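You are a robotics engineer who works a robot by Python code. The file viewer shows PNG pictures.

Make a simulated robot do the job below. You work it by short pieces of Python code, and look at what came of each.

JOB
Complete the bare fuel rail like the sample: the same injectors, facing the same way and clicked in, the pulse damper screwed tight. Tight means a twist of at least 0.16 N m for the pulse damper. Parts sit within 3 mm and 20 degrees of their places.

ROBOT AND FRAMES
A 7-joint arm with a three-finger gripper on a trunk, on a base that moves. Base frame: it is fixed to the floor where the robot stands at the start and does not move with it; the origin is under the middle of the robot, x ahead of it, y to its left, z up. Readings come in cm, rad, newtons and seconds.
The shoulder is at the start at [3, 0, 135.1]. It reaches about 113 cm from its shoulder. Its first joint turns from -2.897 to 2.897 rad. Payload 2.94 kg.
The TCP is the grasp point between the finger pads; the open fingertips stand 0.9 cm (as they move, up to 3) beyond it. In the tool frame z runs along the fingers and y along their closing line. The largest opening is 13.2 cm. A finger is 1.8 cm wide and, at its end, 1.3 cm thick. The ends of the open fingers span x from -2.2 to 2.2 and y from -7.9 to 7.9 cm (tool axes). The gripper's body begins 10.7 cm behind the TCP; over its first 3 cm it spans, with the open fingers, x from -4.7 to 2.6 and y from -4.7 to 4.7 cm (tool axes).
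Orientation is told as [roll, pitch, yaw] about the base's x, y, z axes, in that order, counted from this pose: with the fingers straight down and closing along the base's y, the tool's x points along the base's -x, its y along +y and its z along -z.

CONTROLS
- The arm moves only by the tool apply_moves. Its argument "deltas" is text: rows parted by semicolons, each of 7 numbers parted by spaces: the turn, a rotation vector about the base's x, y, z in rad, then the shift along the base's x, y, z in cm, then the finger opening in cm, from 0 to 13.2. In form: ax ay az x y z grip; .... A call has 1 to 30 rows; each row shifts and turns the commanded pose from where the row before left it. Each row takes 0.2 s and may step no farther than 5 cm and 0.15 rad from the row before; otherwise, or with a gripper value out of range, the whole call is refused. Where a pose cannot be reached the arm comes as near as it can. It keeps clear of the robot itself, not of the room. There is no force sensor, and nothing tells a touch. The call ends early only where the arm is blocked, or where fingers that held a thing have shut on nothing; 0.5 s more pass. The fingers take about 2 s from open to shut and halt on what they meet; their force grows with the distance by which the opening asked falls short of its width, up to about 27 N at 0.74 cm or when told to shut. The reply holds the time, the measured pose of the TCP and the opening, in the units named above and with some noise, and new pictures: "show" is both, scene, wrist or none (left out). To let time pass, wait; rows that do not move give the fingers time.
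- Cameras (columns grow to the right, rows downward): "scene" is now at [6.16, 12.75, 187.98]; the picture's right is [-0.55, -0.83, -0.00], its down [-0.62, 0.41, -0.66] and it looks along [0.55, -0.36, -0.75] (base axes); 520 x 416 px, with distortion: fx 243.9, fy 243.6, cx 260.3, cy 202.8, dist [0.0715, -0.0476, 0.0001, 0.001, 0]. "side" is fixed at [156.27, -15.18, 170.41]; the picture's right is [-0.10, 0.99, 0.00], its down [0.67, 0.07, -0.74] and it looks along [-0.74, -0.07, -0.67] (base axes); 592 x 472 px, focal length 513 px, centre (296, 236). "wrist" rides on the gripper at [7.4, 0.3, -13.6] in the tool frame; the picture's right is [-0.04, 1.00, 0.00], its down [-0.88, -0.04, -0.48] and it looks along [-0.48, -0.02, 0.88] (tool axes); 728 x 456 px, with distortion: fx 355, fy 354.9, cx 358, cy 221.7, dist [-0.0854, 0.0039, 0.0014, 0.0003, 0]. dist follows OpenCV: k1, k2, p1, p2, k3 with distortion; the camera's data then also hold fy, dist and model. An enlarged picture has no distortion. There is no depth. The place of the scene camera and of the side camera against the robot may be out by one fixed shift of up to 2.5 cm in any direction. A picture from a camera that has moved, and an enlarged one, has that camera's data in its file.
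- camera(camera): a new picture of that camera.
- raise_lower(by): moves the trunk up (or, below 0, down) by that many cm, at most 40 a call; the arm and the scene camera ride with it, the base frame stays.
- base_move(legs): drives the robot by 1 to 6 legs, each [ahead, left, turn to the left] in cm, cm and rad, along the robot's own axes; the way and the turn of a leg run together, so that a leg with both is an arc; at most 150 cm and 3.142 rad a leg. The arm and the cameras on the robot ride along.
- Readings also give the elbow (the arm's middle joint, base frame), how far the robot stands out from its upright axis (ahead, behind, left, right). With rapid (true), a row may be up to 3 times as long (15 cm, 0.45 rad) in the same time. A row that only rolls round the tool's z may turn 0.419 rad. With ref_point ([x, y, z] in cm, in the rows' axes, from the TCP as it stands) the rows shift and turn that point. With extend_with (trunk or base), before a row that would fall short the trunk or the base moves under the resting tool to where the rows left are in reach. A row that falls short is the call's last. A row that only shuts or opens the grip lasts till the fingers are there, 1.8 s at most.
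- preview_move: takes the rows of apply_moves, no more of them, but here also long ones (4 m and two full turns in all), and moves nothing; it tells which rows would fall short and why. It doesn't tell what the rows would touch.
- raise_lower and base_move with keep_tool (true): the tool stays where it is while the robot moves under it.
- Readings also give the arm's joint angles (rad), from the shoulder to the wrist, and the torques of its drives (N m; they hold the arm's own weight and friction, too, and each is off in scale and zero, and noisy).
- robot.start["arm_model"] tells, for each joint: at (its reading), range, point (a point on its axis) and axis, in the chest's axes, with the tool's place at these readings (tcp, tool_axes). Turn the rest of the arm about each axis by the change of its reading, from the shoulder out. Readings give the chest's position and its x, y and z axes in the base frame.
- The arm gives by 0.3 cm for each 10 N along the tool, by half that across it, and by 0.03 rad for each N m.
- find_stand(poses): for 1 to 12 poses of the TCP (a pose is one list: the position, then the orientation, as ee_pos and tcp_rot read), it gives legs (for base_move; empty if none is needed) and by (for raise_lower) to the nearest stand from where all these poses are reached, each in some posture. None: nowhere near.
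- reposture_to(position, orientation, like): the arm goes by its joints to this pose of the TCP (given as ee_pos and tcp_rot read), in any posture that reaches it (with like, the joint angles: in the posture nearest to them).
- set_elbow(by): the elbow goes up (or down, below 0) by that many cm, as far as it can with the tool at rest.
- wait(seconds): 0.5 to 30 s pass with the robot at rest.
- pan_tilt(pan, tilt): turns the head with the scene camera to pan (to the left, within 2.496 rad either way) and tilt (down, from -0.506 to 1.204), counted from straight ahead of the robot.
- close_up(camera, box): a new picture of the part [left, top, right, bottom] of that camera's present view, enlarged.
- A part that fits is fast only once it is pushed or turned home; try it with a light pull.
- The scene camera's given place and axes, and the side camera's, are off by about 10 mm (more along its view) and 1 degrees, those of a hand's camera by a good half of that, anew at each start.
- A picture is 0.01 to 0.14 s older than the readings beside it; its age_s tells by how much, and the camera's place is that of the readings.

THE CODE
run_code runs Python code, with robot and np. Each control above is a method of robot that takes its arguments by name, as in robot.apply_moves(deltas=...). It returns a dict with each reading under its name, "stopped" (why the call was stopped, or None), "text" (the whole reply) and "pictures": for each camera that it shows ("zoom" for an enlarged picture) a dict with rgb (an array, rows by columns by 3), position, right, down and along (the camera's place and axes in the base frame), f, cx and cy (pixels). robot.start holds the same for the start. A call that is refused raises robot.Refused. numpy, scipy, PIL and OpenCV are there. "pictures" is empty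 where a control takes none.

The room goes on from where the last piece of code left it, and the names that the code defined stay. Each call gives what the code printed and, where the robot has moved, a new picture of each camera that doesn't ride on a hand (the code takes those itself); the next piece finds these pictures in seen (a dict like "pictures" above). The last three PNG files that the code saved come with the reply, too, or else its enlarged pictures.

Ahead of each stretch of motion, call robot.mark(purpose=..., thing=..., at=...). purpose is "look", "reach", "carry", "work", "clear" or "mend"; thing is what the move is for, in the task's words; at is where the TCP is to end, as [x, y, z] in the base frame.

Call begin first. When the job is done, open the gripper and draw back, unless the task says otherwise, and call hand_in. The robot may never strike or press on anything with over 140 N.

Request:
begin()

```text
The code runs in /workdir/runs/start0.
time_s: 0.0
ee_pos: [23.53, -46.57, 117.81]
tcp_rot: [0.001, 0.002, 0.001]
width: 13.19
joint angles: [1.157, 0.129, 0.524, 1.751, 0.0, 0.737, -1.157]
joint torques: [0.83, -24.08, -20.28, -13.05, 0.02, 0.08, 0.18]
elbow: [10.93, -17.98, 172.42]
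trunk travel left (down, up): [-41.5, 12.5]
robot x, y, heading: [0.41, -0.1, 0.002]
stands out: [29.6, 27.0, 27.0, 55.5]
chest position: [0.22, -0.28, 134.99]
chest axes: [[1.0, 0.0, -0.002], [0.0, 1.0, 0.0024], [0.002, -0.0024, 1.0]]
head pan, tilt: [-0.583, 0.843]
at 0 s; pictures: scene, side
```

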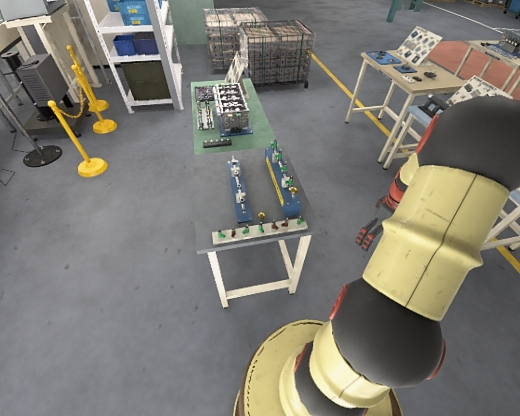

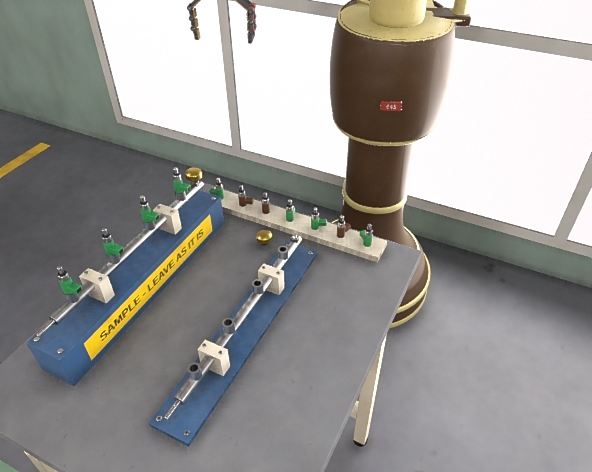

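```python
print(robot.start.keys())
print(robot.start['arm_model'])
for k,v in robot.start['pictures'].items():
    print(k,{a:b for a,b in v.items() if a!='rgb'})
from PIL import Image
def save(p,n): Image.fromarray(p['rgb']).save(n)
z1=robot.close_up(camera='side',box=[160,150,400,310])['pictures']['zoom'];save(z1,'a.png')
z2=robot.close_up(camera='scene',box=[190,130,330,260])['pictures']['zoom'];save(z2,'b.png')
z3=robot.close_up(camera='side',box=[20,150,240,380])['pictures']['zoom'];save(z3,'c.png')
print({a:b for a,b in z1.items() if a!='rgb'},z1['rgb'].shape)
```

```text
dict_keys(['stopped', 'text', 'time_s', 'ee_pos', 'tcp_rot', 'width', 'joint angles', 'joint torques', 'elbow', 'trunk travel left (down, up)', 'robot x, y, heading', 'stands out', 'chest position', 'chest axes', 'head pan, tilt', 'pictures', 'arm_model'])
{'at': [1.15646, 0.12846, 0.52412, 1.75091, 0.00035, 0.7367, -1.15663], 'range': [[-2.86234, 2.86234], [-1.46608, 2.05949], [-0.45379, 1.65806], [0.03491, 2.56563], [-2.86234, 2.86234], [-2.00713, 2.00713], [-3.00197, 3.00197]], 'point': [[2.76, 0.29, -17.69], [2.73, 0.33, 0.11], [3.84, -2.24, 22.3], [10.6, -17.65, 37.59], [15.43, -28.62, 30.66], [23.08, -45.96, 9.95], [23.1, -45.99, 2.95]], 'axis': [[0.002, -0.0024, -1.0], [0.9154, 0.4026, 0.0009], [0.9154, 0.4026, 0.0009], [0.9154, 0.4026, 0.0009], [0.2725, -0.6179, -0.7376], [0.9155, 0.4024, 0.0011], [0.0029, -0.0038, -1.0]], 'slides': [False, False, False, False, False, False, False], 'tcp': [23.16, -46.06, -16.85], 'tool_axes': [[-1.0, 0.0, -0.0029], [0.0, 1.0, -0.0038], [0.0029, -0.0038, -1.0]]}
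scene {'position': array([  6.16,  12.75, 187.98]), 'right': array([-0.5505, -0.8348, -0.0009]), 'down': array([-0.6247,  0.4127, -0.6629]), 'along': array([ 0.5538, -0.3643, -0.7487]), 'f': 243.9, 'cx': 260.3, 'cy': 202.8, 'fy': 243.6, 'dist': array([ 0.0715, -0.0476,  0.0001,  0.001 ,  0.    ]), 'model': 'radial', 'age_s': 0.034}
wrist {'position': array([ 16.18, -46.39, 131.41]), 'right': array([0.0443, 0.9991, 0.0018]), 'down': array([ 0.8792, -0.0399,  0.4747]), 'along': array([ 0.4743, -0.0194, -0.8802]), 'f': 355.0, 'cx': 358.0, 'cy': 221.7, 'fy': 354.9, 'dist': array([-0.0854,  0.0039,  0.0014,  0.0003,  0.    ]), 'model': 'radial', 'age_s': 0.023}
side {'position': array([156.27, -15.18, 170.41]), 'right': array([-0.0995,  0.995 ,  0.    ]), 'down': array([ 0.6666,  0.0667, -0.7424]), 'along': array([-0.7388, -0.0739, -0.6699]), 'f': 512.8, 'cx': 296.0, 'cy': 236.0, 'age_s': 0.023}
{'position': array([156.27, -15.18, 170.41]), 'right': array([-0.0995,  0.995 ,  0.    ]), 'down': array([ 0.6666,  0.0667, -0.7424]), 'along': array([-0.7388, -0.0739, -0.6699]), 'f': 1264.9, 'cx': 335.5, 'cy': 250.8, 'age_s': 0.023} (472, 592, 3)
at 0 s; pictures: a.png, b.png, c.png
```

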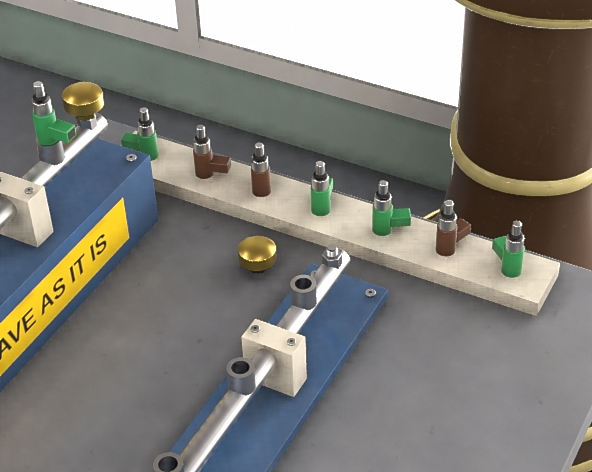

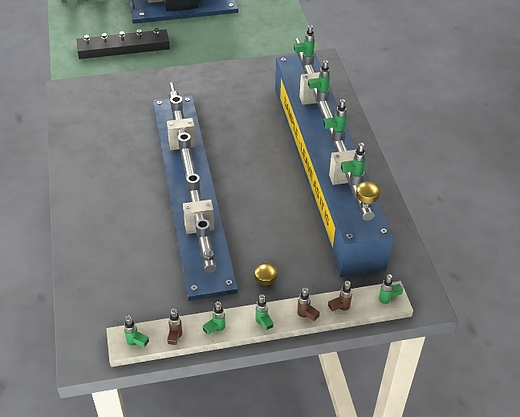

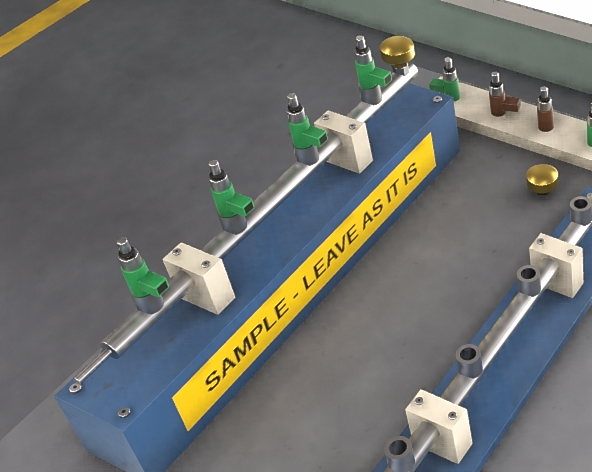

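```python
def cu(cam,box,n=None):
    z=robot.close_up(camera=cam,box=box)['pictures']['zoom']
    if n: save(z,n)
    return z
za=cu('side',[160,155,260,235],'a.png')
zb=cu('side',[235,200,335,280],'b.png')
zc=cu('side',[290,185,390,265],'c.png')
```

```text
at 0 s; pictures: a.png, b.png, c.png
```

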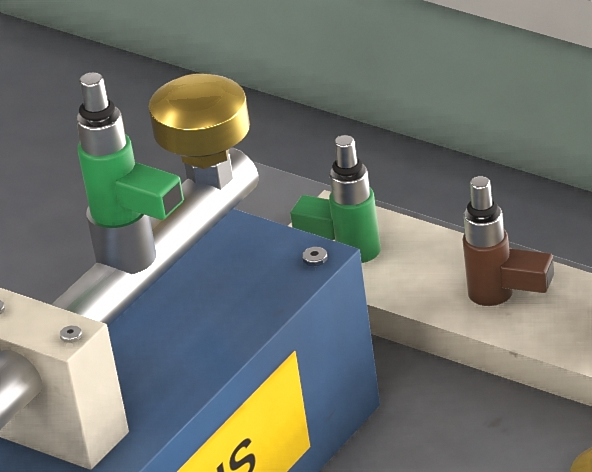

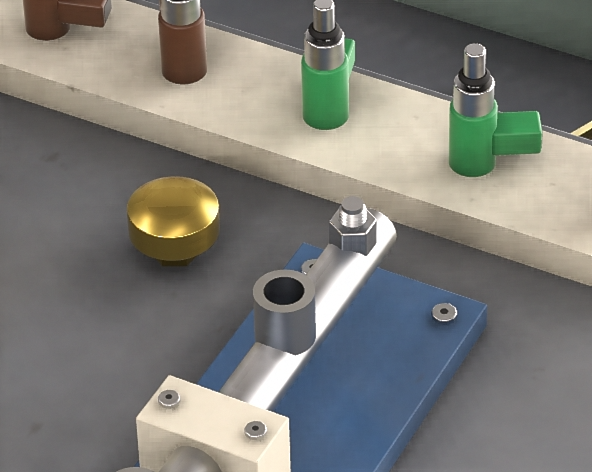

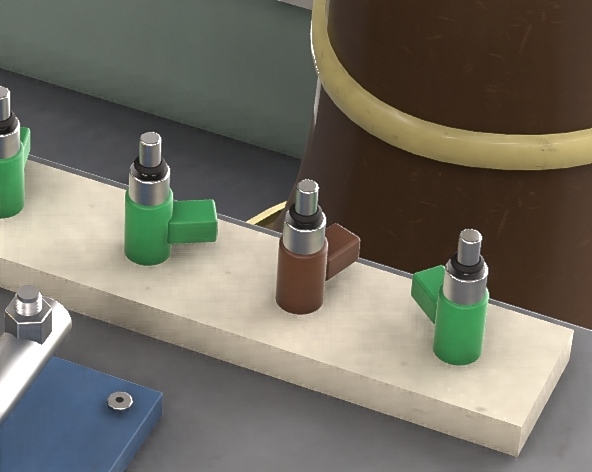

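```python
zd=cu('scene',[205,185,295,255],'a.png')
ze=cu('scene',[245,165,335,235],'b.png')
w0=robot.camera(camera='wrist')['pictures']['wrist'];save(w0,'c.png')
```

```text
at 0 s; pictures: a.png, b.png, c.png
```

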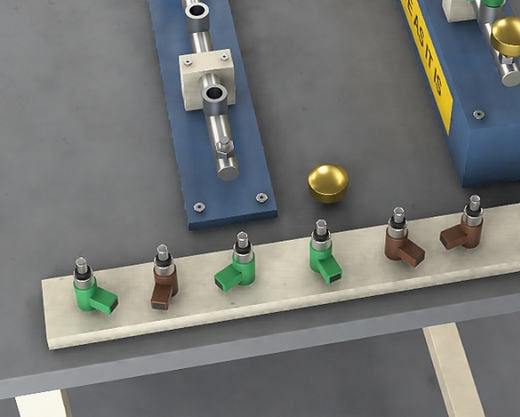

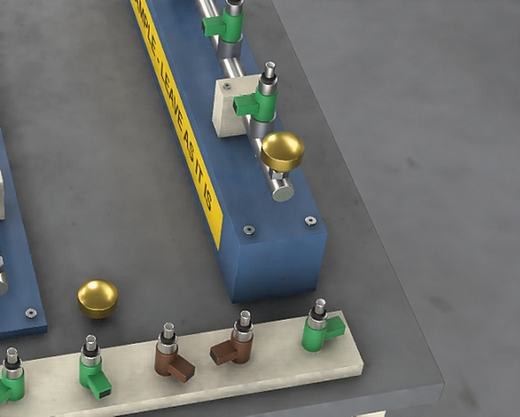

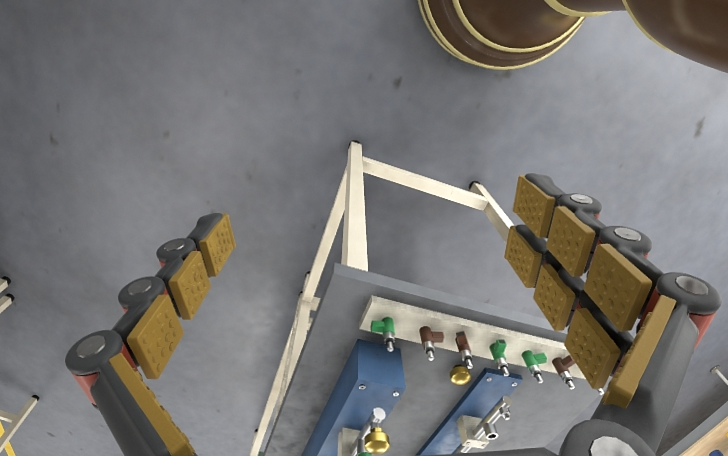

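```python
import cv2
from scipy.spatial.transform import Rotation as Rot
from scipy.optimize import least_squares
np.set_printoptions(precision=3,suppress=True,linewidth=150)
def Kd(p):
    K=np.array([[p['f'],0,p['cx']],[0,p.get('fy',p['f']),p['cy']],[0,0,1.]]); return K,np.array(p.get('dist',np.zeros(5)),float)
def Rc(p):
    M=np.array([p['right'],p['down'],p['along']],float).T
    U,_,V=np.linalg.svd(M); return U@V
def nrm(p,uv):
    K,d=Kd(p); x=cv2.undistortPoints(np.array([[uv]],float),K,d)[0,0]; return np.array([x[0],x[1],1.])
def ray(p,uv):
    r=Rc(p)@nrm(p,uv); return np.array(p['position'],float),r/np.linalg.norm(r)
def proj(p,X):
    K,d=Kd(p); X=(np.atleast_2d(X)-p['position'])@Rc(p)
    return cv2.projectPoints(X.astype(float),np.zeros(3),np.zeros(3),K,d)[0][:,0]
def tri(obs):
    A=np.zeros((3,3));b=np.zeros(3);rs=[ray(p,uv) for p,uv in obs]
    for o,r in rs:
        M=np.eye(3)-np.outer(r,r);A+=M;b+=M@o
    X=np.linalg.solve(A,b)
    return X,np.array([np.linalg.norm(np.cross(X-o,r)) for o,r in rs])
def onz(p,uv,z):
    o,r=ray(p,uv); return o+r*(z-o[2])/r[2]
P={'i1':[(zc,(470,235)),(zd,(80,261))],'i2':[(zc,(308,185)),(zd,(162,248))],'i3':[(zc,(150,137)),(zd,(242,236))],
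'i4':[(zb,(323,4)),(zd,(322,223))],'i6':[(za,(481,182)),(zd,(475,199))],'i7':[(za,(345,141)),(ze,(321,302))],
'stud':[(zb,(351,204)),(zd,(224,141))],'c1':[(zb,(284,290)),(zd,(214,93))],'dam':[(zb,(173,203)),(zd,(328,178))],
'sdam':[(za,(198,98)),(ze,(283,145))],'s1':[(za,(92,78)),(ze,(271,65))],'b1':[(zb,(444,312)),(zd,(199,207))],'sb':[(za,(315,255)),(ze,(249,230))]}
for k,o in P.items(): print(k,*tri(o))
zw=cu('wrist',[350,295,590,445],'a.png')
zf=cu('scene',[205,145,295,217],'b.png')
zg=cu('scene',[240,130,330,202],'c.png')
```

```text
i1 [70.373 -7.342 97.174] [0.312 0.312]
i2 [ 68.004 -13.38   97.083] [0.338 0.338]
i3 [ 65.629 -19.433  96.947] [0.44 0.44]
i4 [ 63.306 -25.555  96.798] [0.45 0.45]
i6 [ 58.628 -37.614  96.597] [0.587 0.587]
i7 [ 56.324 -43.732  96.514] [0.612 0.612]
stud [ 74.986 -23.298  96.923] [0.397 0.397]
c1 [ 79.969 -25.211  97.173] [0.334 0.334]
dam [ 70.147 -30.702  91.945] [0.448 0.448]
sdam [ 66.065 -46.331 105.244] [0.583 0.583]
s1 [ 70.948 -48.379 109.353] [0.542 0.542]
b1 [ 74.169 -19.905  91.056] [0.352 0.352]
sb [ 65.207 -42.954  97.514] [0.56 0.56]
at 0 s; pictures: a.png, b.png, c.png
```

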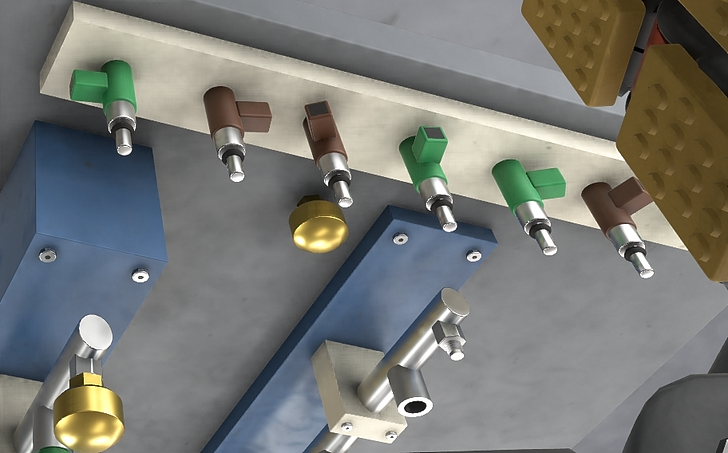

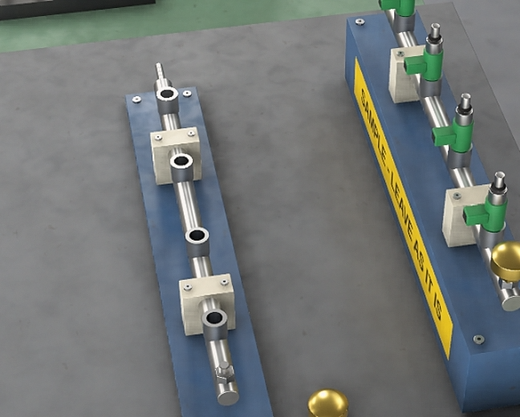

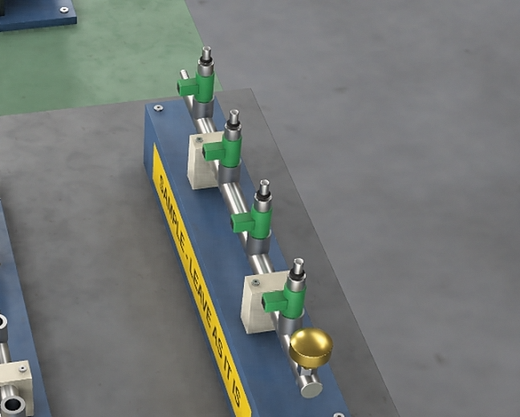

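```python
zh=cu('side',[170,0,270,80],'a.png')
zi=cu('side',[140,300,290,450],'b.png')
zj=cu('side',[40,220,140,310],'c.png')
```

```text
at 0 s; pictures: a.png, b.png, c.png
```

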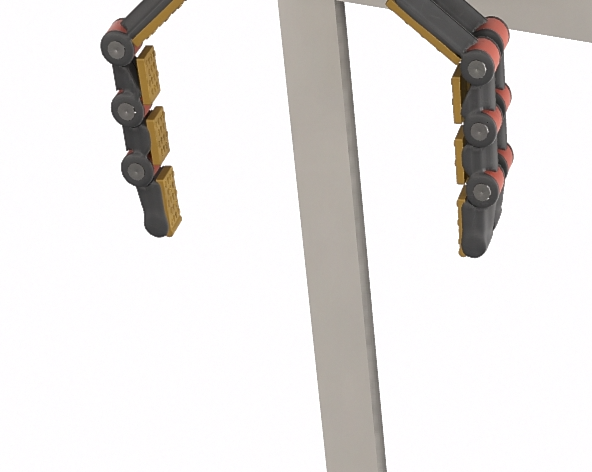

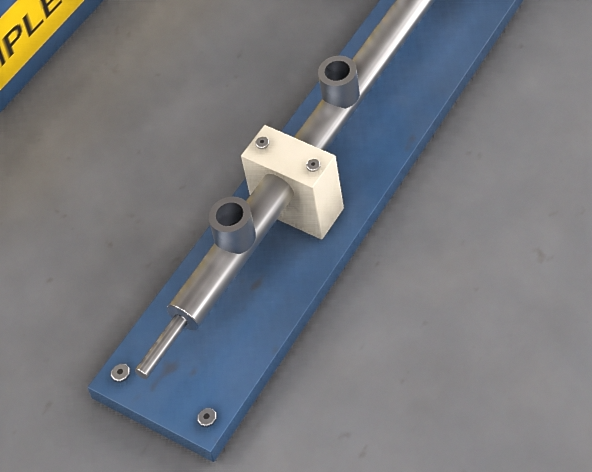

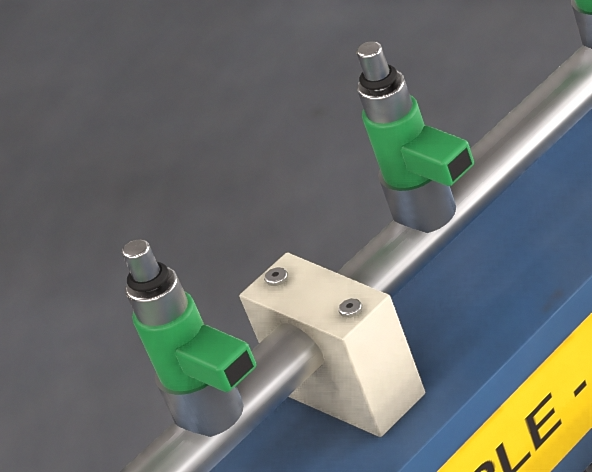

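```python
OBS=[]
def add(cam,p,d):
    for k,uv in d.items(): OBS.append((cam,p,k,uv))
add('side',zc,dict(i1=(470,235),i2=(308,185),i3=(150,137)))
add('side',zb,dict(i4=(323,4),stud=(351,204),c1=(284,290),b1=(444,312),k1a=(255,429),k1b=(169,397)))
add('side',za,dict(i6=(481,182),i7=(345,141),sb=(315,255),s1=(92,78)))
add('side',zi,dict(c3=(337,70),c4=(229,213),k2a=(313,164),k2b=(262,142),b3=(207,416),b4=(120,371)))
add('side',zj,dict(s4=(136,249),s3=(369,49)))
add('side',z1,dict(c2=(239,368),i5=(259,145)))
add('scene0',zf,dict(c1=(214,318),c2=(197,235),c3=(181,160),c4=(167,93),b3=(136,99),b4=(187,93),k2a=(158,137),k2b=(191,133),k1a=(187,287),k1b=(224,283)))
add('scene0',zg,dict(s1=(299,261),s3=(235,113),s4=(207,49)))
add('scene0',zd,dict(b1=(199,207),b2=(261,197),i1=(80,261),i2=(162,248),i3=(242,236),i4=(322,223),i5=(399,211),i6=(475,199),stud=(224,141)))
add('scene0',ze,dict(i7=(321,302),sb=(249,230)))
add('w0',zw,dict(i7=(124,150),i6=(237,177),i5=(346,202),i4=(450,227),i3=(549,251),i2=(646,274),b2=(400,239),b1=(474,256),sb=(140,275),stud=(457,356),c1=(415,407),k1b=(346,427),k1a=(391,435)))
def corr(p,c):
    q=dict(p);R=Rot.from_rotvec(c[3:]).as_matrix()@Rc(p)
    q['position']=np.array(p['position'])+c[:3];q['right'],q['down'],q['along']=R.T;return q
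names=sorted({o[2] for o in OBS});cams=['side','scene0','w0']
X0=np.array([tri([(p,uv) for c,p,k,uv in OBS if k==n])[0] for n in names])
sig={'side':(1.2,.015),'scene0':(1.2,.015),'w0':(.4,.007)}
groups=[['i%d'%i for i in range(1,8)],['c1','c2','c3','c4'],['b1','b2','b3','b4'],['s1','s3','s4'],['k1a','k1b','k2a','k2b']]
def res(x):
    C=dict(zip(cams,x[:18].reshape(3,6)));X=dict(zip(names,x[18:].reshape(-1,3)));r=[]
    for c,p,k,uv in OBS: r+=list((proj(corr(p,C[c]),X[k])[0]-uv)/0.8)
    for c in cams: r+=list(C[c][:3]/sig[c][0])+list(C[c][3:]/sig[c][1])
    for g in groups:
        z=np.array([X[k][2] for k in g]);r+=list((z-z.mean())/0.02)
    return np.array(r)
s=least_squares(res,np.r_[np.zeros(18),X0.ravel()])
C0=dict(zip(cams,s.x[:18].reshape(3,6)));X=dict(zip(names,s.x[18:].reshape(-1,3)))
print(np.sqrt(np.mean(s.fun**2)),C0)
d=X['c4']-X['c1'];th=np.arctan2(d[1],d[0]);U=np.array([np.cos(th),np.sin(th),0]);V=np.array([-np.sin(th),np.cos(th),0]);print(np.degrees(th))
for k in names: print(k,X[k],round(X[k]@U,2),round(X[k]@V,2))
for yaw in (th+np.pi/2,th-np.pi/2):
    poses=[list(X[k]+[0,0,h])+[0,0,yaw] for k in ['i1','i7','c1','c4'] for h in (0,14)]
    print(robot.find_stand(poses=poses)['text'])
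```

```text
0.4205641298324302 {'side': array([-0.12 ,  0.513, -1.205, -0.01 , -0.003, -0.008]), 'scene0': array([ 0.131,  0.851, -0.093, -0.012,  0.005,  0.005]), 'w0': array([-0.001, -0.152,  0.144,  0.004, -0.005, -0.001])}
-21.519350027399927
b1 [ 74.629 -19.835  90.126] 76.7 8.92
b2 [ 72.638 -24.965  90.127] 76.73 3.42
b3 [117.848 -36.781  90.129] 123.13 9.01
b4 [115.808 -41.969  90.129] 123.13 3.44
c1 [ 80.472 -25.07   96.417] 84.06 6.2
c2 [ 90.332 -29.005  96.413] 94.68 6.15
c3 [100.073 -32.783  96.421] 105.12 6.21
c4 [109.841 -36.651  96.419] 115.63 6.2
i1 [70.904 -7.215 95.979] 68.61 19.3
i2 [ 68.514 -13.254  95.978] 68.6 12.8
i3 [ 66.126 -19.337  95.977] 68.61 6.27
i4 [ 63.785 -25.389  95.971] 68.65 -0.22
i5 [ 61.384 -31.413  95.976] 68.63 -6.71
i6 [ 59.049 -37.463  95.977] 68.68 -13.19
i7 [ 56.69  -43.542  95.978] 68.71 -19.71
k1a [ 86.024 -25.469  95.178] 89.37 7.86
k1b [ 84.769 -28.587  95.181] 89.35 4.5
k2a [105.608 -33.176  95.184] 110.42 7.87
k2b [104.408 -36.289  95.183] 110.44 4.54
s1 [ 71.377 -47.975 108.976] 84.0 -18.45
s3 [ 90.981 -55.723 108.958] 105.08 -18.47
s4 [100.826 -59.558 108.959] 115.64 -18.42
sb [ 65.581 -42.759  96.997] 76.69 -15.72
stud [ 75.534 -23.167  96.161] 78.77 6.16
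legs: [[30.0, -22.5, 0.0]]
by: 0.0
legs: [[30.0, -22.5, 0.0]]
by: 0.0
at 0 s; pictures: scene, side
```

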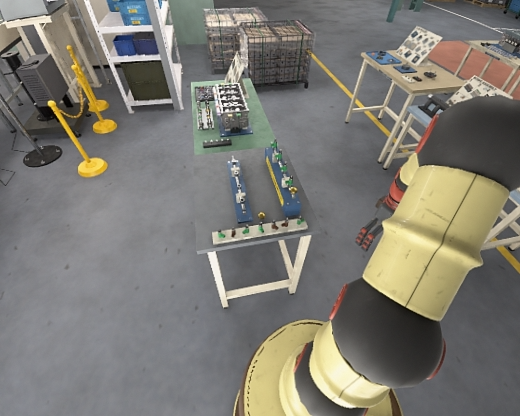

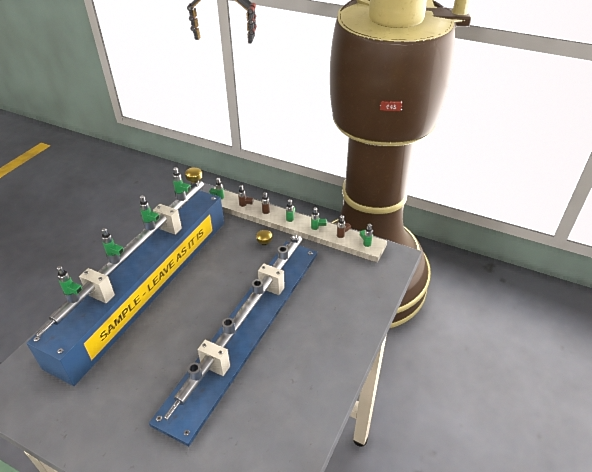

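```python
sc=corr(robot.start['pictures']['scene'],C0['scene0'])
def uv_(X): return np.array([X@U,X@V,X[2]])
for uv in [(225,306),(293,293)]: print('leg',uv_(onz(sc,uv,0)))
for uv in [(58,389),(456,321)]: print('edge',uv_(onz(corr(z2,C0['scene0']),uv,88.7)))
S=lambda p:corr(p,C0['side']);Sc=lambda p:corr(p,C0['scene0']);W=lambda p:corr(p,C0['w0'])
print('corner',tri([(Sc(z2),(456,321)),(W(w0),(331,283))]))
print('corner',tri([(Sc(z2),(58,389)),(S(robot.start['pictures']['side']),(422,251))]))
print('rack top',tri([(Sc(zd),(42,279)),(S(zc),(520,426))]),tri([(Sc(zd),(49,340)),(S(zc),(572,331))]))
print('dam',tri([(S(zb),(173,203)),(Sc(zd),(328,178)),(W(zw),(319,236))]))
for k,o in dict(i1=[(Sc(zd),(113,303)),(S(zc),(425,276))],i3=[(Sc(zd),(220,283)),(S(zc),(216,217)),(W(zw),(563,181))],i4=[(Sc(zd),(334,277)),(W(zw),(434,133))],i7=[(Sc(ze),(345,322)),(S(za),(294,210)),(W(zw),(71,84))]).items():
    E,e=tri(o);d=E-X[k];print(k,d,e,np.degrees(np.arctan2(d[1],d[0])))
for k,o in dict(s1=[(S(za),(173,195)),(Sc(zg),(264,303))],s3=[(S(zj),(460,165)),(Sc(zg),(205,152))],s4=[(S(zj),(239,369)),(Sc(zg),(180,88))]).items():
    E,e=tri(o);d=E-X[k];print(k,d,e,np.degrees(np.arctan2(d[1],d[0])))
AM=robot.start['arm_model']
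def fk(q):
    R=np.eye(3);t=np.zeros(3);pts=[];axs=[]
    for i in range(7):
        a=np.array(AM['axis'][i]);a=a/np.linalg.norm(a);p=np.array(AM['point'][i])
        pts.append(R@p+t);axs.append(R@a)
        Ri=Rot.from_rotvec(a*(q[i]-AM['at'][i])).as_matrix()
        t=R@(p-Ri@p)+t;R=R@Ri
    return R@np.array(AM['tcp'])+t,R@np.array(AM['tool_axes']).T,np.array(pts),np.array(axs)
R0=np.diag([-1.,1,-1])
def Rt(rpy): return Rot.from_euler('xyz',rpy).as_matrix()@R0
def ik(p,yaw,chest):
    p=np.array(p)-chest;a=np.arctan2(p[1],p[0]-2.7)
    q0=np.array([-a,.3,.5,1.5,0,.7,np.clip(a-yaw,-2.99,2.99)]);rg=np.array(AM['range'])
    f=lambda q:np.r_[fk(q)[0]-p,30*Rot.from_matrix(fk(q)[1]@Rt([0,0,yaw]).T).as_rotvec()]
    s=least_squares(f,q0,bounds=(rg[:,0],rg[:,1]));return s.x,np.abs(s.fun).max()
for ub in (31,33):
    ch=U*ub+V*2+[0,0,135];print(ch)
    for k in ['i1','i4','i7','c4']:
        for h in (1,14): print(k,h,*ik(X[k]+[0,0,h],-1.9,ch))
```

```text
leg [68.805 25.462  0.   ]
leg [ 68.153 -26.866   0.   ]
edge [63.417 30.573 88.7  ]
edge [ 63.661 -29.867  88.7  ]
corner (array([ 48.78 , -51.505,  89.097]), array([0.745, 0.745]))
corner (array([70.333,  5.193, 88.52 ]), array([0.03, 0.03]))
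rack top (array([74.978, -4.974, 90.305]), array([0.021, 0.021])) (array([69.402, -2.857, 90.123]), array([0.05, 0.05]))
dam (array([ 70.591, -30.659,  91.187]), array([0.05 , 0.033, 0.074]))
i1 [-2.25  -1.311 -4.117] [0.025 0.025] -149.77703243374788
i3 [-0.475  2.624 -4.211] [0.111 0.032 0.102] 100.26055598616317
i4 [-2.562  0.343 -4.332] [0.042 0.042] 172.38038603779052
i7 [-0.617 -2.764 -4.118] [0.165 0.053 0.164] -102.58053962297387
s1 [ 0.953  2.481 -4.2  ] [0.007 0.007] 68.9842429513216
s3 [ 1.013  2.441 -4.292] [0.05 0.05] 67.47021037574983
s4 [ 0.937  2.377 -4.34 ] [0.049 0.049] 68.48014421510234
[ 29.573  -9.511 135.   ]
i1 1 [-0.052  0.854 -0.194  2.467  0.143  0.017  1.809] 1.3646467155793033e-08
i1 14 [-0.051 -0.055  0.762  1.971  0.005  0.466  1.946] 6.265444994605533e-08
i4 1 [0.475 0.216 0.849 1.959 0.01  0.122 1.415] 1.2546769591661949e-12
i4 14 [ 0.476 -0.086  0.734  2.077  0.003  0.42   1.422] 4.167975807862786e-08
i7 1 [ 0.954  0.31   0.788  1.813 -0.001  0.234  0.948] 1.1351795012560978e-08
i7 14 [ 0.954  0.272  0.32   2.141 -0.001  0.411  0.947] 7.063997325864605e-08
c4 1 [0.34  1.241 0.6   0.035 0.002 1.269 1.559] 1.5664726802810947e-05
c4 14 [0.341 1.086 0.177 0.686 0.002 1.196 1.559] 0.005698916139133831
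[ 31.433 -10.244 135.   ]
i1 1 [-0.074  0.227  0.846  1.922  0.017  0.149  1.958] 9.006078180363105e-10
i1 14 [-0.073 -0.098  0.781  2.009  0.006  0.451  1.968] 8.027222751769249e-06
i4 1 [0.481 0.17  0.894 1.983 0.012 0.097 1.407] 2.6077278407371433e-10
i4 14 [ 0.482 -0.179  0.817  2.08   0.003  0.426  1.416] 4.412226386322511e-08
i7 1 [ 0.981  0.284  0.806  1.848 -0.002  0.207  0.921] 9.007713698891192e-10
i7 14 [ 0.981  0.062  0.628  2.003 -0.001  0.452  0.92 ] 6.39429473917477e-08
c4 1 [0.339 1.172 0.251 0.724 0.002 0.998 1.56 ] 1.2581270197038389e-05
c4 14 [0.34  0.992 0.237 0.785 0.002 1.131 1.56 ] 9.483997180553876e-06
at 0 s; pictures: none, as the robot has not moved
```

```python
robot.mark(purpose='reach',thing='green injectors in the rack',at=[56.4,-57.5,117.8])
r=robot.base_move(legs=[[32.9,-10.9,0]])
print(r['text'])
r=robot.camera(camera='wrist');w1=r['pictures']['wrist'];save(w1,'a.png');print(r['text'],r.keys())
```

```text
time_s: 3.1
ee_pos: [56.33, -57.64, 117.9]
tcp_rot: [0.002, 0.001, -0.003]
width: 13.19
joint angles: [1.159, 0.127, 0.524, 1.752, 0.0, 0.738, -1.157]
joint torques: [0.83, -23.46, -20.21, -13.73, 0.03, 0.16, 0.12]
elbow: [43.95, -29.14, 172.76]
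trunk travel left (down, up): [-41.5, 12.5]
robot x, y, heading: [32.83, -10.81, -0.006]
stands out: [29.4, 29.0, 27.0, 55.4]
chest position: [33.17, -11.26, 135.08]
chest axes: [[1.0, -0.003, -0.0015], [0.003, 1.0, 0.0021], [0.0014, -0.0021, 1.0]]
head pan, tilt: [-0.583, 0.843]
taken dict_keys(['stopped', 'text', 'taken', 'pictures'])
at 3 s; pictures: scene, side, a.png
```

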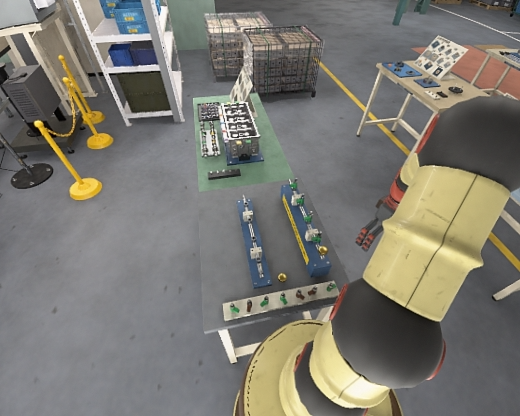

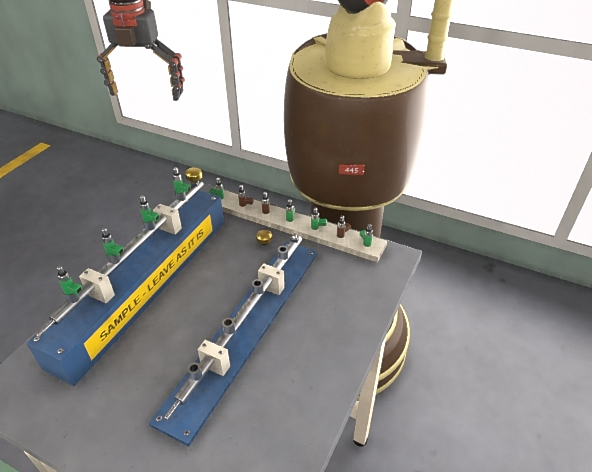

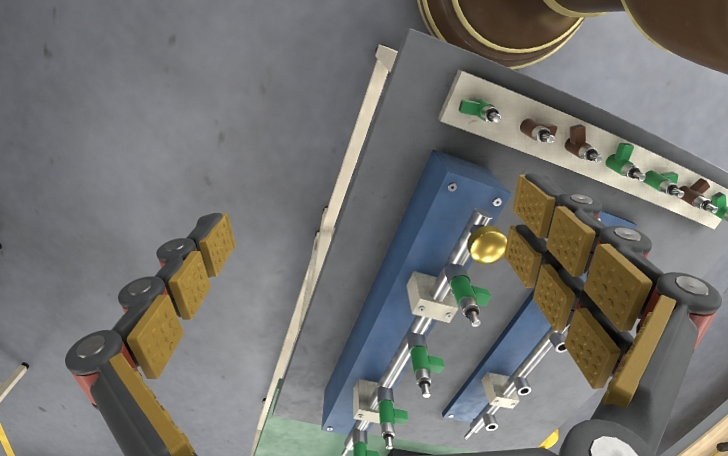

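```python
for i in range(4):
    p=robot.camera(camera='wrist')['pictures']['wrist'];print(p['position'],p['along'],p['right'])
w1a=cu('wrist',[430,60,728,247],'a.png')
w1b=cu('wrist',[310,270,608,456],'b.png')
s1a=cu('scene',[215,225,345,329],'c.png')
print(w1a['position'],w1b['position'])
```

```text
[ 49.05 -57.49 131.36] [ 0.475 -0.021 -0.879] [0.046 0.999 0.001]
[ 49.05 -57.49 131.36] [ 0.475 -0.021 -0.879] [0.046 0.999 0.001]
[ 49.05 -57.49 131.36] [ 0.475 -0.021 -0.879] [0.046 0.999 0.001]
[ 49.05 -57.49 131.36] [ 0.475 -0.021 -0.879] [0.046 0.999 0.001]
[ 49.05 -57.49 131.36] [ 49.05 -57.49 131.36]
at 3 s; pictures: a.png, b.png, c.png
```

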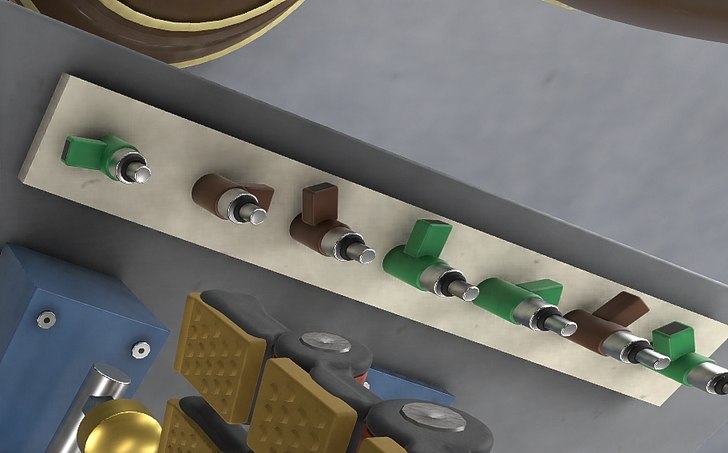

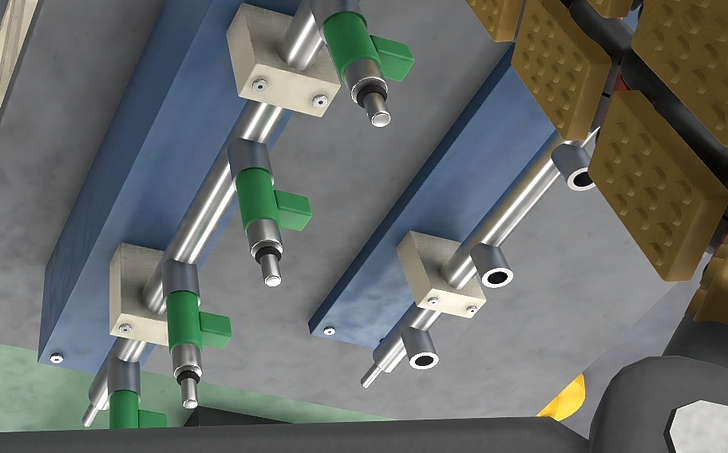

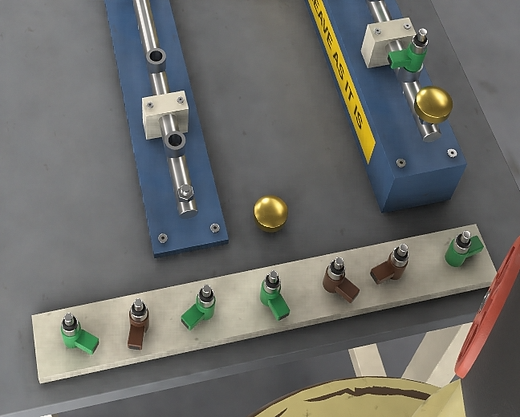

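```python
add('w1',w1a,dict(i7=(144,176),i6=(259,217),i5=(368,256),i4=(471,294),i3=(570,329),i2=(664,363),sb=(142,350),sb2=(47,320)))
add('w1',w1b,dict(s1=(381,120),s2=(274,282),s3=(191,405),c3=(497,277),c4=(424,360),b4=(330,331),k2b=(433,301),k2a=(474,313)))
add('scene1',s1a,dict(i1=(69,317),i2=(138,303),i3=(206,289),i4=(273,275),i5=(339,262),i6=(403,248),i7=(467,235),c1=(175,141),c2=(156,56),b1=(163,238),b2=(215,227),sb=(401,163),sb2=(452,153),s1=(423,32),k1a=(149,105),k1b=(181,100),stud=(185,189)))
add('w0',zw,dict(sb2=(47,256)));add('scene0',zg,dict(s2=(264,183)));add('scene0',ze,dict(sb2=(311,221)))
groups=[['i%d'%i for i in range(1,8)],['c1','c2','c3','c4'],['b1','b2','b3','b4'],['s1','s2','s3','s4'],['k1a','k1b','k2a','k2b'],['sb','sb2']]
def mount(p,m):
    q=dict(p);R=Rc(p);q['position']=np.array(p['position'])+R@m[:3]
    q['right'],q['down'],q['along']=(R@Rot.from_rotvec(m[3:]).as_matrix()).T;return q
def camof(v): return 'side' if v=='side' else ('scene' if v.startswith('scene') else 'wrist')
MT={k:np.zeros(6) for k in ['side','scene','wrist']};VW={}
def fastproj(p,m,c,Xs):
    R=Rc(p);o=p['position']+R@m[:3]+c[:3];R=Rot.from_rotvec(c[3:]).as_matrix()@R@Rot.from_rotvec(m[3:]).as_matrix()
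    Y=(Xs-o)@R;K,d=Kd(p)
    return cv2.projectPoints(Y,np.zeros(3),np.zeros(3),K,d)[0][:,0]
def BA(verbose=True):
    global X,MT,VW,U,V,th
    names=sorted({o[2] for o in OBS});views=sorted({o[0] for o in OBS});mk=list(MT)
    X0=np.array([X[n] if n in X else tri([(p,uv) for c,p,k,uv in OBS if k==n])[0] for n in names])
    G={}
    for c,p,k,uv in OBS: G.setdefault((c,id(p)),[p,[],[]]);G[(c,id(p))][1].append(names.index(k));G[(c,id(p))][2].append(uv)
    nv=len(views);sm={'side':(1.5,.02),'scene':(1.5,.02),'wrist':(.5,.01)}
    def res(x):
        M=dict(zip(mk,x[:18].reshape(3,6)));C=dict(zip(views,x[18:18+6*nv].reshape(nv,6)));Xs=x[18+6*nv:].reshape(-1,3);r=[]
        for (c,_),(p,ix,uvs) in G.items(): r.append(((fastproj(p,M[camof(c)],C[c],Xs[ix])-np.array(uvs))/0.7).ravel())
        for k in mk: r+=[M[k][:3]/sm[k][0],M[k][3:]/sm[k][1]]
        for c in views:
            a,b=(1e-3,1e-5) if c=='side' else ((.3,.004) if c in('w0','scene0') else (.04,.002))
            r+=[C[c][:3]/a,C[c][3:]/b]
        for g in groups:
            z=np.array([Xs[names.index(k)][2] for k in g]);r.append((z-z.mean())/0.01)
        return np.concatenate(r)
    s=least_squares(res,np.r_[np.concatenate([MT[k] for k in mk]),np.concatenate([VW.get(v,np.zeros(6)) for v in views]),X0.ravel()],loss='soft_l1',f_scale=2,x_scale='jac')
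    MT=dict(zip(mk,s.x[:18].reshape(3,6)));VW=dict(zip(views,s.x[18:18+6*nv].reshape(nv,6)));X.update(zip(names,s.x[18+6*nv:].reshape(-1,3)))
    d=X['c4']-X['c1'];th=np.arctan2(d[1],d[0]);U=np.array([np.cos(th),np.sin(th),0]);V=np.array([-np.sin(th),np.cos(th),0])
    sd=np.sqrt(np.diag(np.linalg.inv(s.jac.T@s.jac)))[18+6*nv:].reshape(-1,3)
    if verbose:
        print('rms',np.sqrt(np.mean(s.fun**2)),'max',np.abs(s.fun).max(),np.degrees(th));print(MT)
        for v in views: print(v,VW[v])
        for k in ['i1','i3','i4','i7','c1','c2','c3','c4','stud']: print(k,X[k],uv_(X[k]),sd[names.index(k)])
BA()
for d in ["0 0 -0.3 1 1 0 5"]:
    try: print(robot.preview_move(deltas="0 0 -1.78 0.3 14 -14 4.5;0 0 0 0 0 -10 4.5;0 0 0 0 0 11 4.5;0 0 2.97 53 7 0 4.5;0 0 0 0 0 -6 4.5")['text'])
    except Exception as e: print(e)
```

```text
rms 0.5780629359888627 max 3.7579102567259173 -21.275372386547073
{'side': array([ 0.73 ,  1.942, -0.562, -0.001, -0.002,  0.009]), 'scene': array([-0.77 ,  0.36 , -0.863,  0.003,  0.002, -0.016]), 'wrist': array([-0.228, -0.079, -0.102, -0.003,  0.004,  0.003])}
scene0 [ 0.096  0.113 -0.16  -0.002 -0.     0.   ]
scene1 [-0.002 -0.001  0.003  0.     0.     0.   ]
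side [ 0.  0. -0. -0. -0. -0.]
w0 [ 0.218 -0.149 -0.067 -0.003 -0.001  0.002]
w1 [-0.004  0.001  0.002  0.001  0.    -0.001]
i1 [71.459 -6.867 95.398] [69.081 19.53  95.398] [0.528 0.551 0.549]
i3 [ 66.696 -19.136  95.397] [69.094  6.369 95.397] [0.498 0.514 0.549]
i4 [ 64.362 -25.273  95.394] [69.146 -0.197 95.394] [0.486 0.5   0.549]
i7 [ 57.283 -43.638  95.4  ] [ 69.213 -19.878  95.4  ] [0.466 0.477 0.549]
c1 [ 81.244 -24.889  95.812] [84.738  6.287 95.812] [0.515 0.515 0.548]
c2 [ 91.253 -28.823  95.808] [95.492  6.252 95.808] [0.538 0.526 0.548]
c3 [101.128 -32.631  95.809] [106.076   6.287  95.809] [0.565 0.541 0.548]
c4 [111.041 -36.492  95.809] [116.715   6.287  95.809] [0.6   0.561 0.548]
stud [ 76.247 -22.973  95.576] [79.386  6.259 95.576] [0.507 0.513 0.549]
every row is in reach
at 3 s; pictures: scene, side
```

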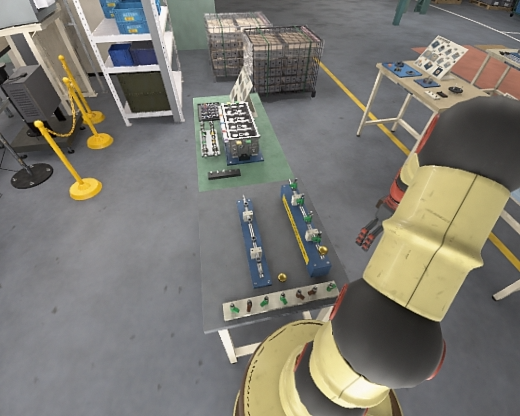

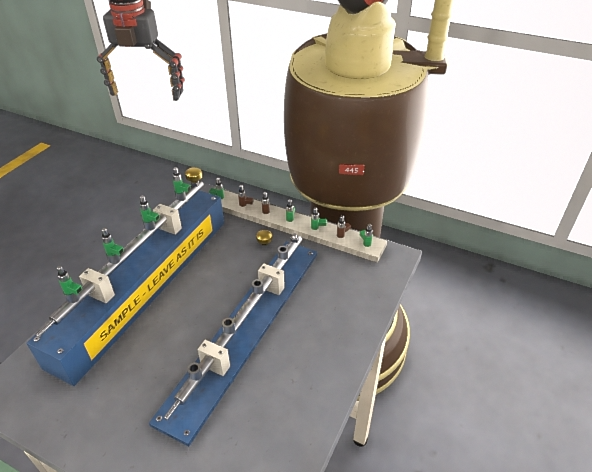

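```python
CMD={'p':np.array([56.33,-57.64,117.9]),'R':Rot.from_euler('xyz',[0.002,0.001,-0.003]),'yaw':-0.003,'g':13.2}
LOG=[]
def brief(r):
    print({k:(np.round(r[k],3).tolist() if k!='stopped' else r[k]) for k in ['time_s','ee_pos','tcp_rot','width','joint angles','joint torques','stopped']})
def path_pts(wps,rad):
    wps=[np.array(w,float) for w in wps];out=[wps[0]]
    for a,b,c in zip(wps[:-2],wps[1:-1],wps[2:]):
        l1,l2=np.linalg.norm(b-a),np.linalg.norm(c-b);p0=b+(a-b)/l1*min(rad,l1*.5);p2=b+(c-b)/l2*min(rad,l2*.5)
        out+=[(1-t)**2*p0+2*t*(1-t)*b+t*t*p2 for t in np.linspace(0,1,12)]
    out.append(wps[-1]);return np.array(out)
def ease(n,ramp=3):
    w=np.array([min(1,(i+.7)/ramp,(n-i-.3)/ramp) for i in range(n)]);return np.r_[0,np.cumsum(w)/w.sum()]
def send(Ps,Ys,Gs,tilt=None,preview=False,show='none'):
    rows=[];n=len(Ps)-1;t=np.zeros(2) if tilt is None else np.array(tilt)/n
    for i in range(n):
        d=Ps[i+1]-Ps[i];rows.append("%.5f %.5f %.5f %.3f %.3f %.3f %.2f"%(t[0],t[1],Ys[i+1]-Ys[i],*d,Gs[i+1]))
    if preview: print(n,robot.preview_move(deltas=';'.join(rows))['text']);return rows
    r=robot.apply_moves(deltas=';'.join(rows),show=show)
    CMD.update(p=np.array(Ps[-1]),yaw=Ys[-1],g=Gs[-1]);LOG.append((dict(CMD),r));brief(r);print('cmd',CMD['p'],round(CMD['yaw'],4),'err',np.array(r['ee_pos'])-CMD['p'])
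    return r
def go(wps,yaw=None,g=None,v=3.5,w=.145,rad=3,nmin=2,**kw):
    yaw=CMD['yaw'] if yaw is None else yaw;g=CMD['g'] if g is None else g
    Q=path_pts([CMD['p']]+list(wps),rad);L=np.r_[0,np.cumsum(np.linalg.norm(np.diff(Q,axis=0),axis=1))]
    n=nmin
    while True:
        e=ease(n);m=np.diff(e).max()
        if m*L[-1]<=v and m*abs(yaw-CMD['yaw'])<=w: break
        n+=1
    Ps=np.array([np.interp(e*L[-1],L,Q[:,i]) for i in range(3)]).T
    return send(Ps,CMD['yaw']+e*(yaw-CMD['yaw']),[g]*(n+1),**kw)
robot.mark(purpose='reach',thing='green injector',at=[57.0,-43.6,93.6])
r=go([[57.0,-43.6,103.5]],yaw=np.radians(-102),g=4.5,tilt=[-0.001,0])
w2=robot.camera(camera='wrist')['pictures']['wrist'];save(w2,'a.png')
sd2=cu('side',[130,70,310,214],'b.png')
```

```text
{'time_s': 7.3, 'ee_pos': [57.04, -43.48, 103.52], 'tcp_rot': [-0.001, 0.001, -1.781], 'width': 4.43, 'joint angles': [0.998, 0.105, 0.759, 1.972, 0.007, 0.305, 0.773], 'joint torques': [1.7, -20.77, -17.41, -8.29, 0.26, -0.04, 0.21], 'stopped': None}
cmd [ 57.  -43.6 103.5] -1.7802 err [0.04 0.12 0.02]
at 7 s; pictures: scene, side, a.png, b.png
```

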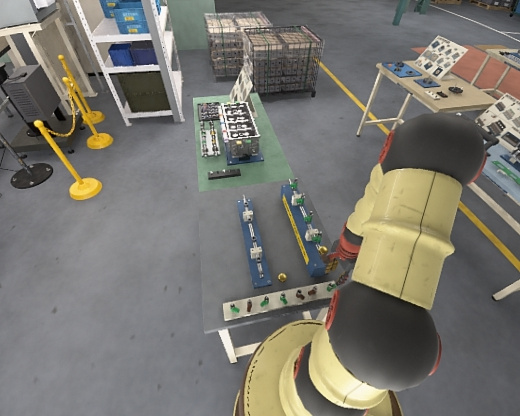

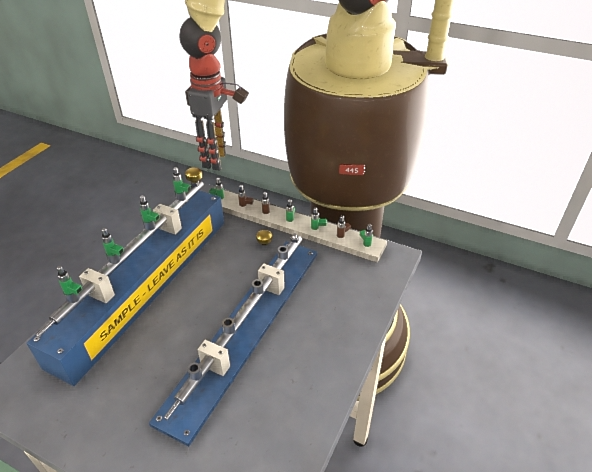

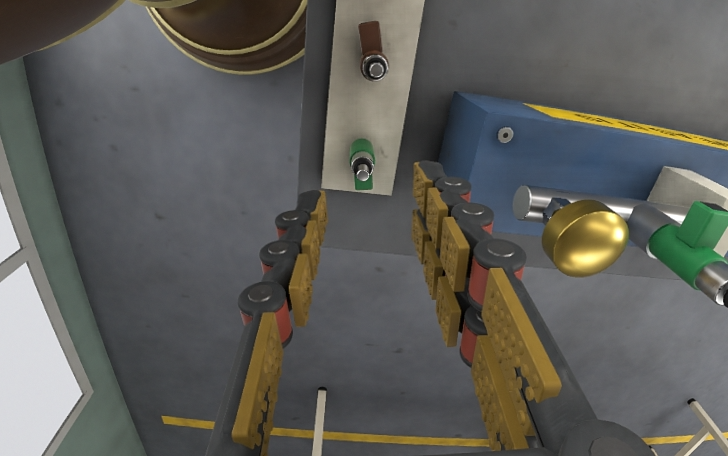

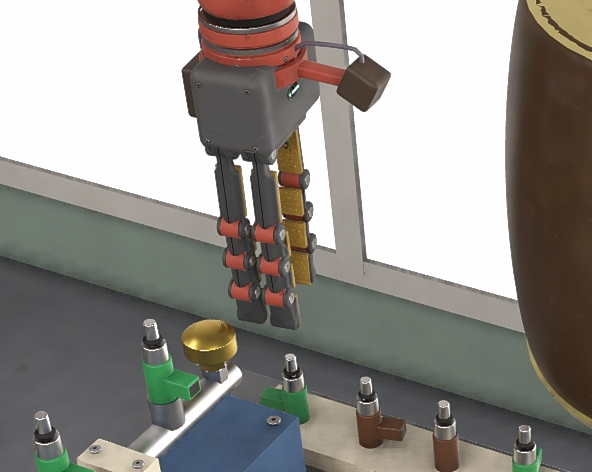

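```python
w2a=cu('wrist',[270,40,570,228],'a.png')
w2b=cu('wrist',[270,130,470,255],'b.png')
sd2b=cu('side',[165,125,265,205],'c.png')
M=lambda p,c='wrist':mount(p,MT[c])
for k in ['i7','i6','sb']: print(k,proj(M(w2a),X[k]))
```

```text
i7 [[227.885 303.468]]
i6 [[260.205  46.49 ]]
sb [[565.019 200.519]]
at 7 s; pictures: a.png, b.png, c.png
```

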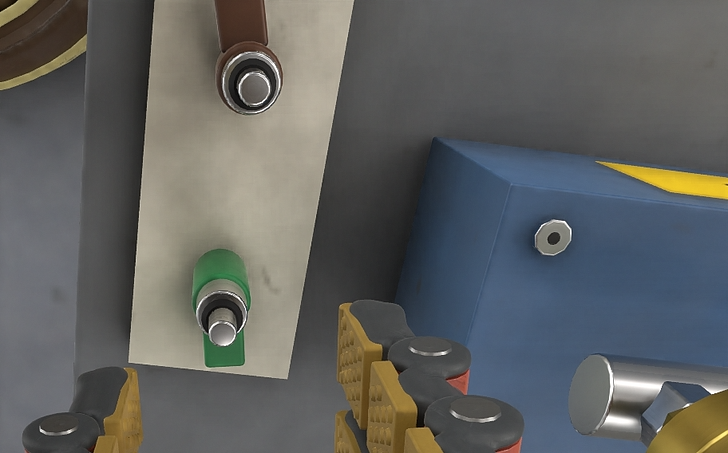

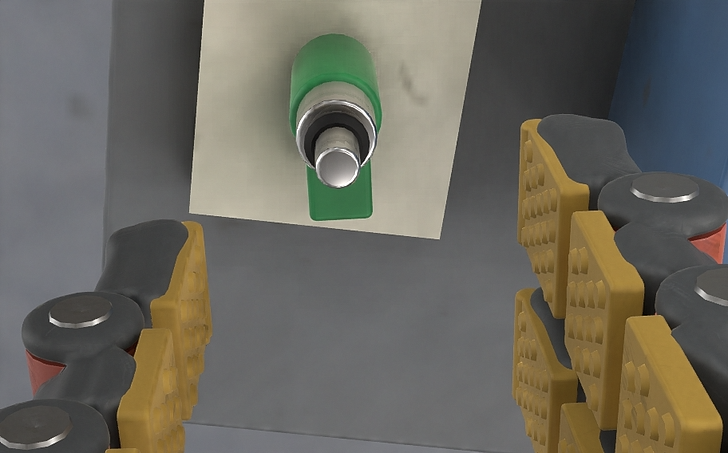

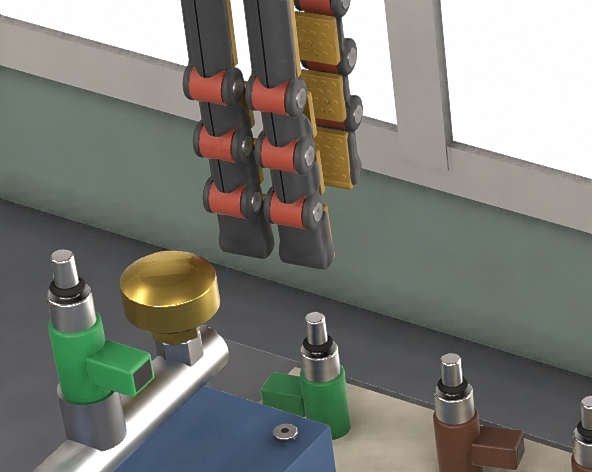

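```python
add('w2',w2a,dict(i7=(222.5,333),i6=(254,89),sb=(553.5,239),f2=(476,407)))
add('w2',w2b,dict(f1=(665,187),g1=(80,311),g2=(33,428)))
add('side',sd2b,dict(f1=(316,212),g1=(358,113),f2=(309,156),g2=(352,56)))
BA()
def full(p,v):
    q=mount(p,MT[camof(v)]);return corr(q,VW[v]) if v in VW else q
def tool(r): return np.array(r['ee_pos']),Rt(r['tcp_rot'])
def intool(p,r):
    o,R=tool(r);q=dict(mount(p,MT['wrist']));q['position']=R.T@(q['position']-o)
    for k in('right','down','along'):q[k]=R.T@q[k]
    return q
def onax(p,uv,ax,val):
    o,d=ray(p,uv);return o+d*(val-o[ax])/d[ax]
r2=r;o,R=tool(r2)
for k in ['f1','f2','g1','g2','i7']: print(k,R.T@(X[k]-o))
t=intool(w2b,r2);print(t['position'])
for n,uv,y in [('single tip near',(203,223),-2.21),('single tip far',(212,330),-2.21),('A tip near',(522,123),2.21),('A tip far',(519,240),2.21),('B tip near',(516,293),2.21),('B tip far',(513,392),2.21),('A top near',(570,190),2.21),('A top far',(553,316),2.21)]:
    print(n,onax(t,uv,1,y))
print(onz(full(w2b,'w2'),(340,219),91.8)-X['i7'])
```

```text
rms 0.5878999717197145 max 3.5904019580127464 -21.325847575560783
{'side': array([ 0.477,  1.588, -0.11 , -0.001, -0.002,  0.01 ]), 'scene': array([-0.483,  0.625, -0.98 ,  0.003,  0.004, -0.016]), 'wrist': array([-0.489, -0.489, -0.342, -0.001,  0.003,  0.002])}
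scene0 [ 0.085  0.125 -0.148 -0.002 -0.     0.   ]
scene1 [-0.002 -0.001  0.003  0.     0.     0.   ]
side [ 0.  0. -0. -0. -0. -0.]
w0 [ 0.168 -0.13  -0.081 -0.002 -0.003  0.001]
w1 [-0.004 -0.001 -0.001  0.001 -0.001 -0.001]
w2 [0.001 0.002 0.003 0.001 0.    0.001]
i1 [70.956 -7.145 95.326] [68.696 19.149 95.326] [0.247 0.235 0.54 ]
i3 [ 66.186 -19.41   95.325] [68.713  5.989 95.325] [0.18  0.172 0.54 ]
i4 [ 63.852 -25.546  95.322] [68.77  -0.575 95.322] [0.148 0.141 0.54 ]
i7 [ 56.764 -43.895  95.327] [ 68.84  -20.247  95.327] [0.077 0.074 0.54 ]
c1 [ 80.727 -25.173  95.74 ] [84.354  5.909 95.74 ] [0.186 0.173 0.539]
c2 [ 90.73  -29.113  95.736] [95.105  5.876 95.736] [0.214 0.197 0.539]
c3 [100.597 -32.931  95.736] [105.685   5.908  95.736] [0.244 0.228 0.539]
c4 [110.504 -36.798  95.737] [116.32    5.909  95.737] [0.285 0.268 0.539]
stud [ 75.733 -23.254  95.505] [79.004  5.881 95.505] [0.18  0.168 0.54 ]
f1 [2.235 3.592 0.003]
f2 [ 2.267  3.66  -2.599]
g1 [ 0.97  -3.378 -0.065]
g2 [ 0.963 -3.438 -2.675]
i7 [-0.472 -0.175  8.192]
[  7.894  -0.207 -13.742]
single tip near [ 0.468 -2.21   3.596]
single tip far [-1.244 -2.21   3.429]
A tip near [2.389 2.21  1.924]
A tip far [0.771 2.21  1.854]
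B tip near [-0.082  2.21   1.967]
B tip far [-1.67   2.21   1.948]
A top near [ 2.825  2.21  -1.451]
A top far [ 1.031  2.21  -0.846]
[-0.529 -2.482 -3.527]
at 7 s; pictures: none, as the robot has not moved
```

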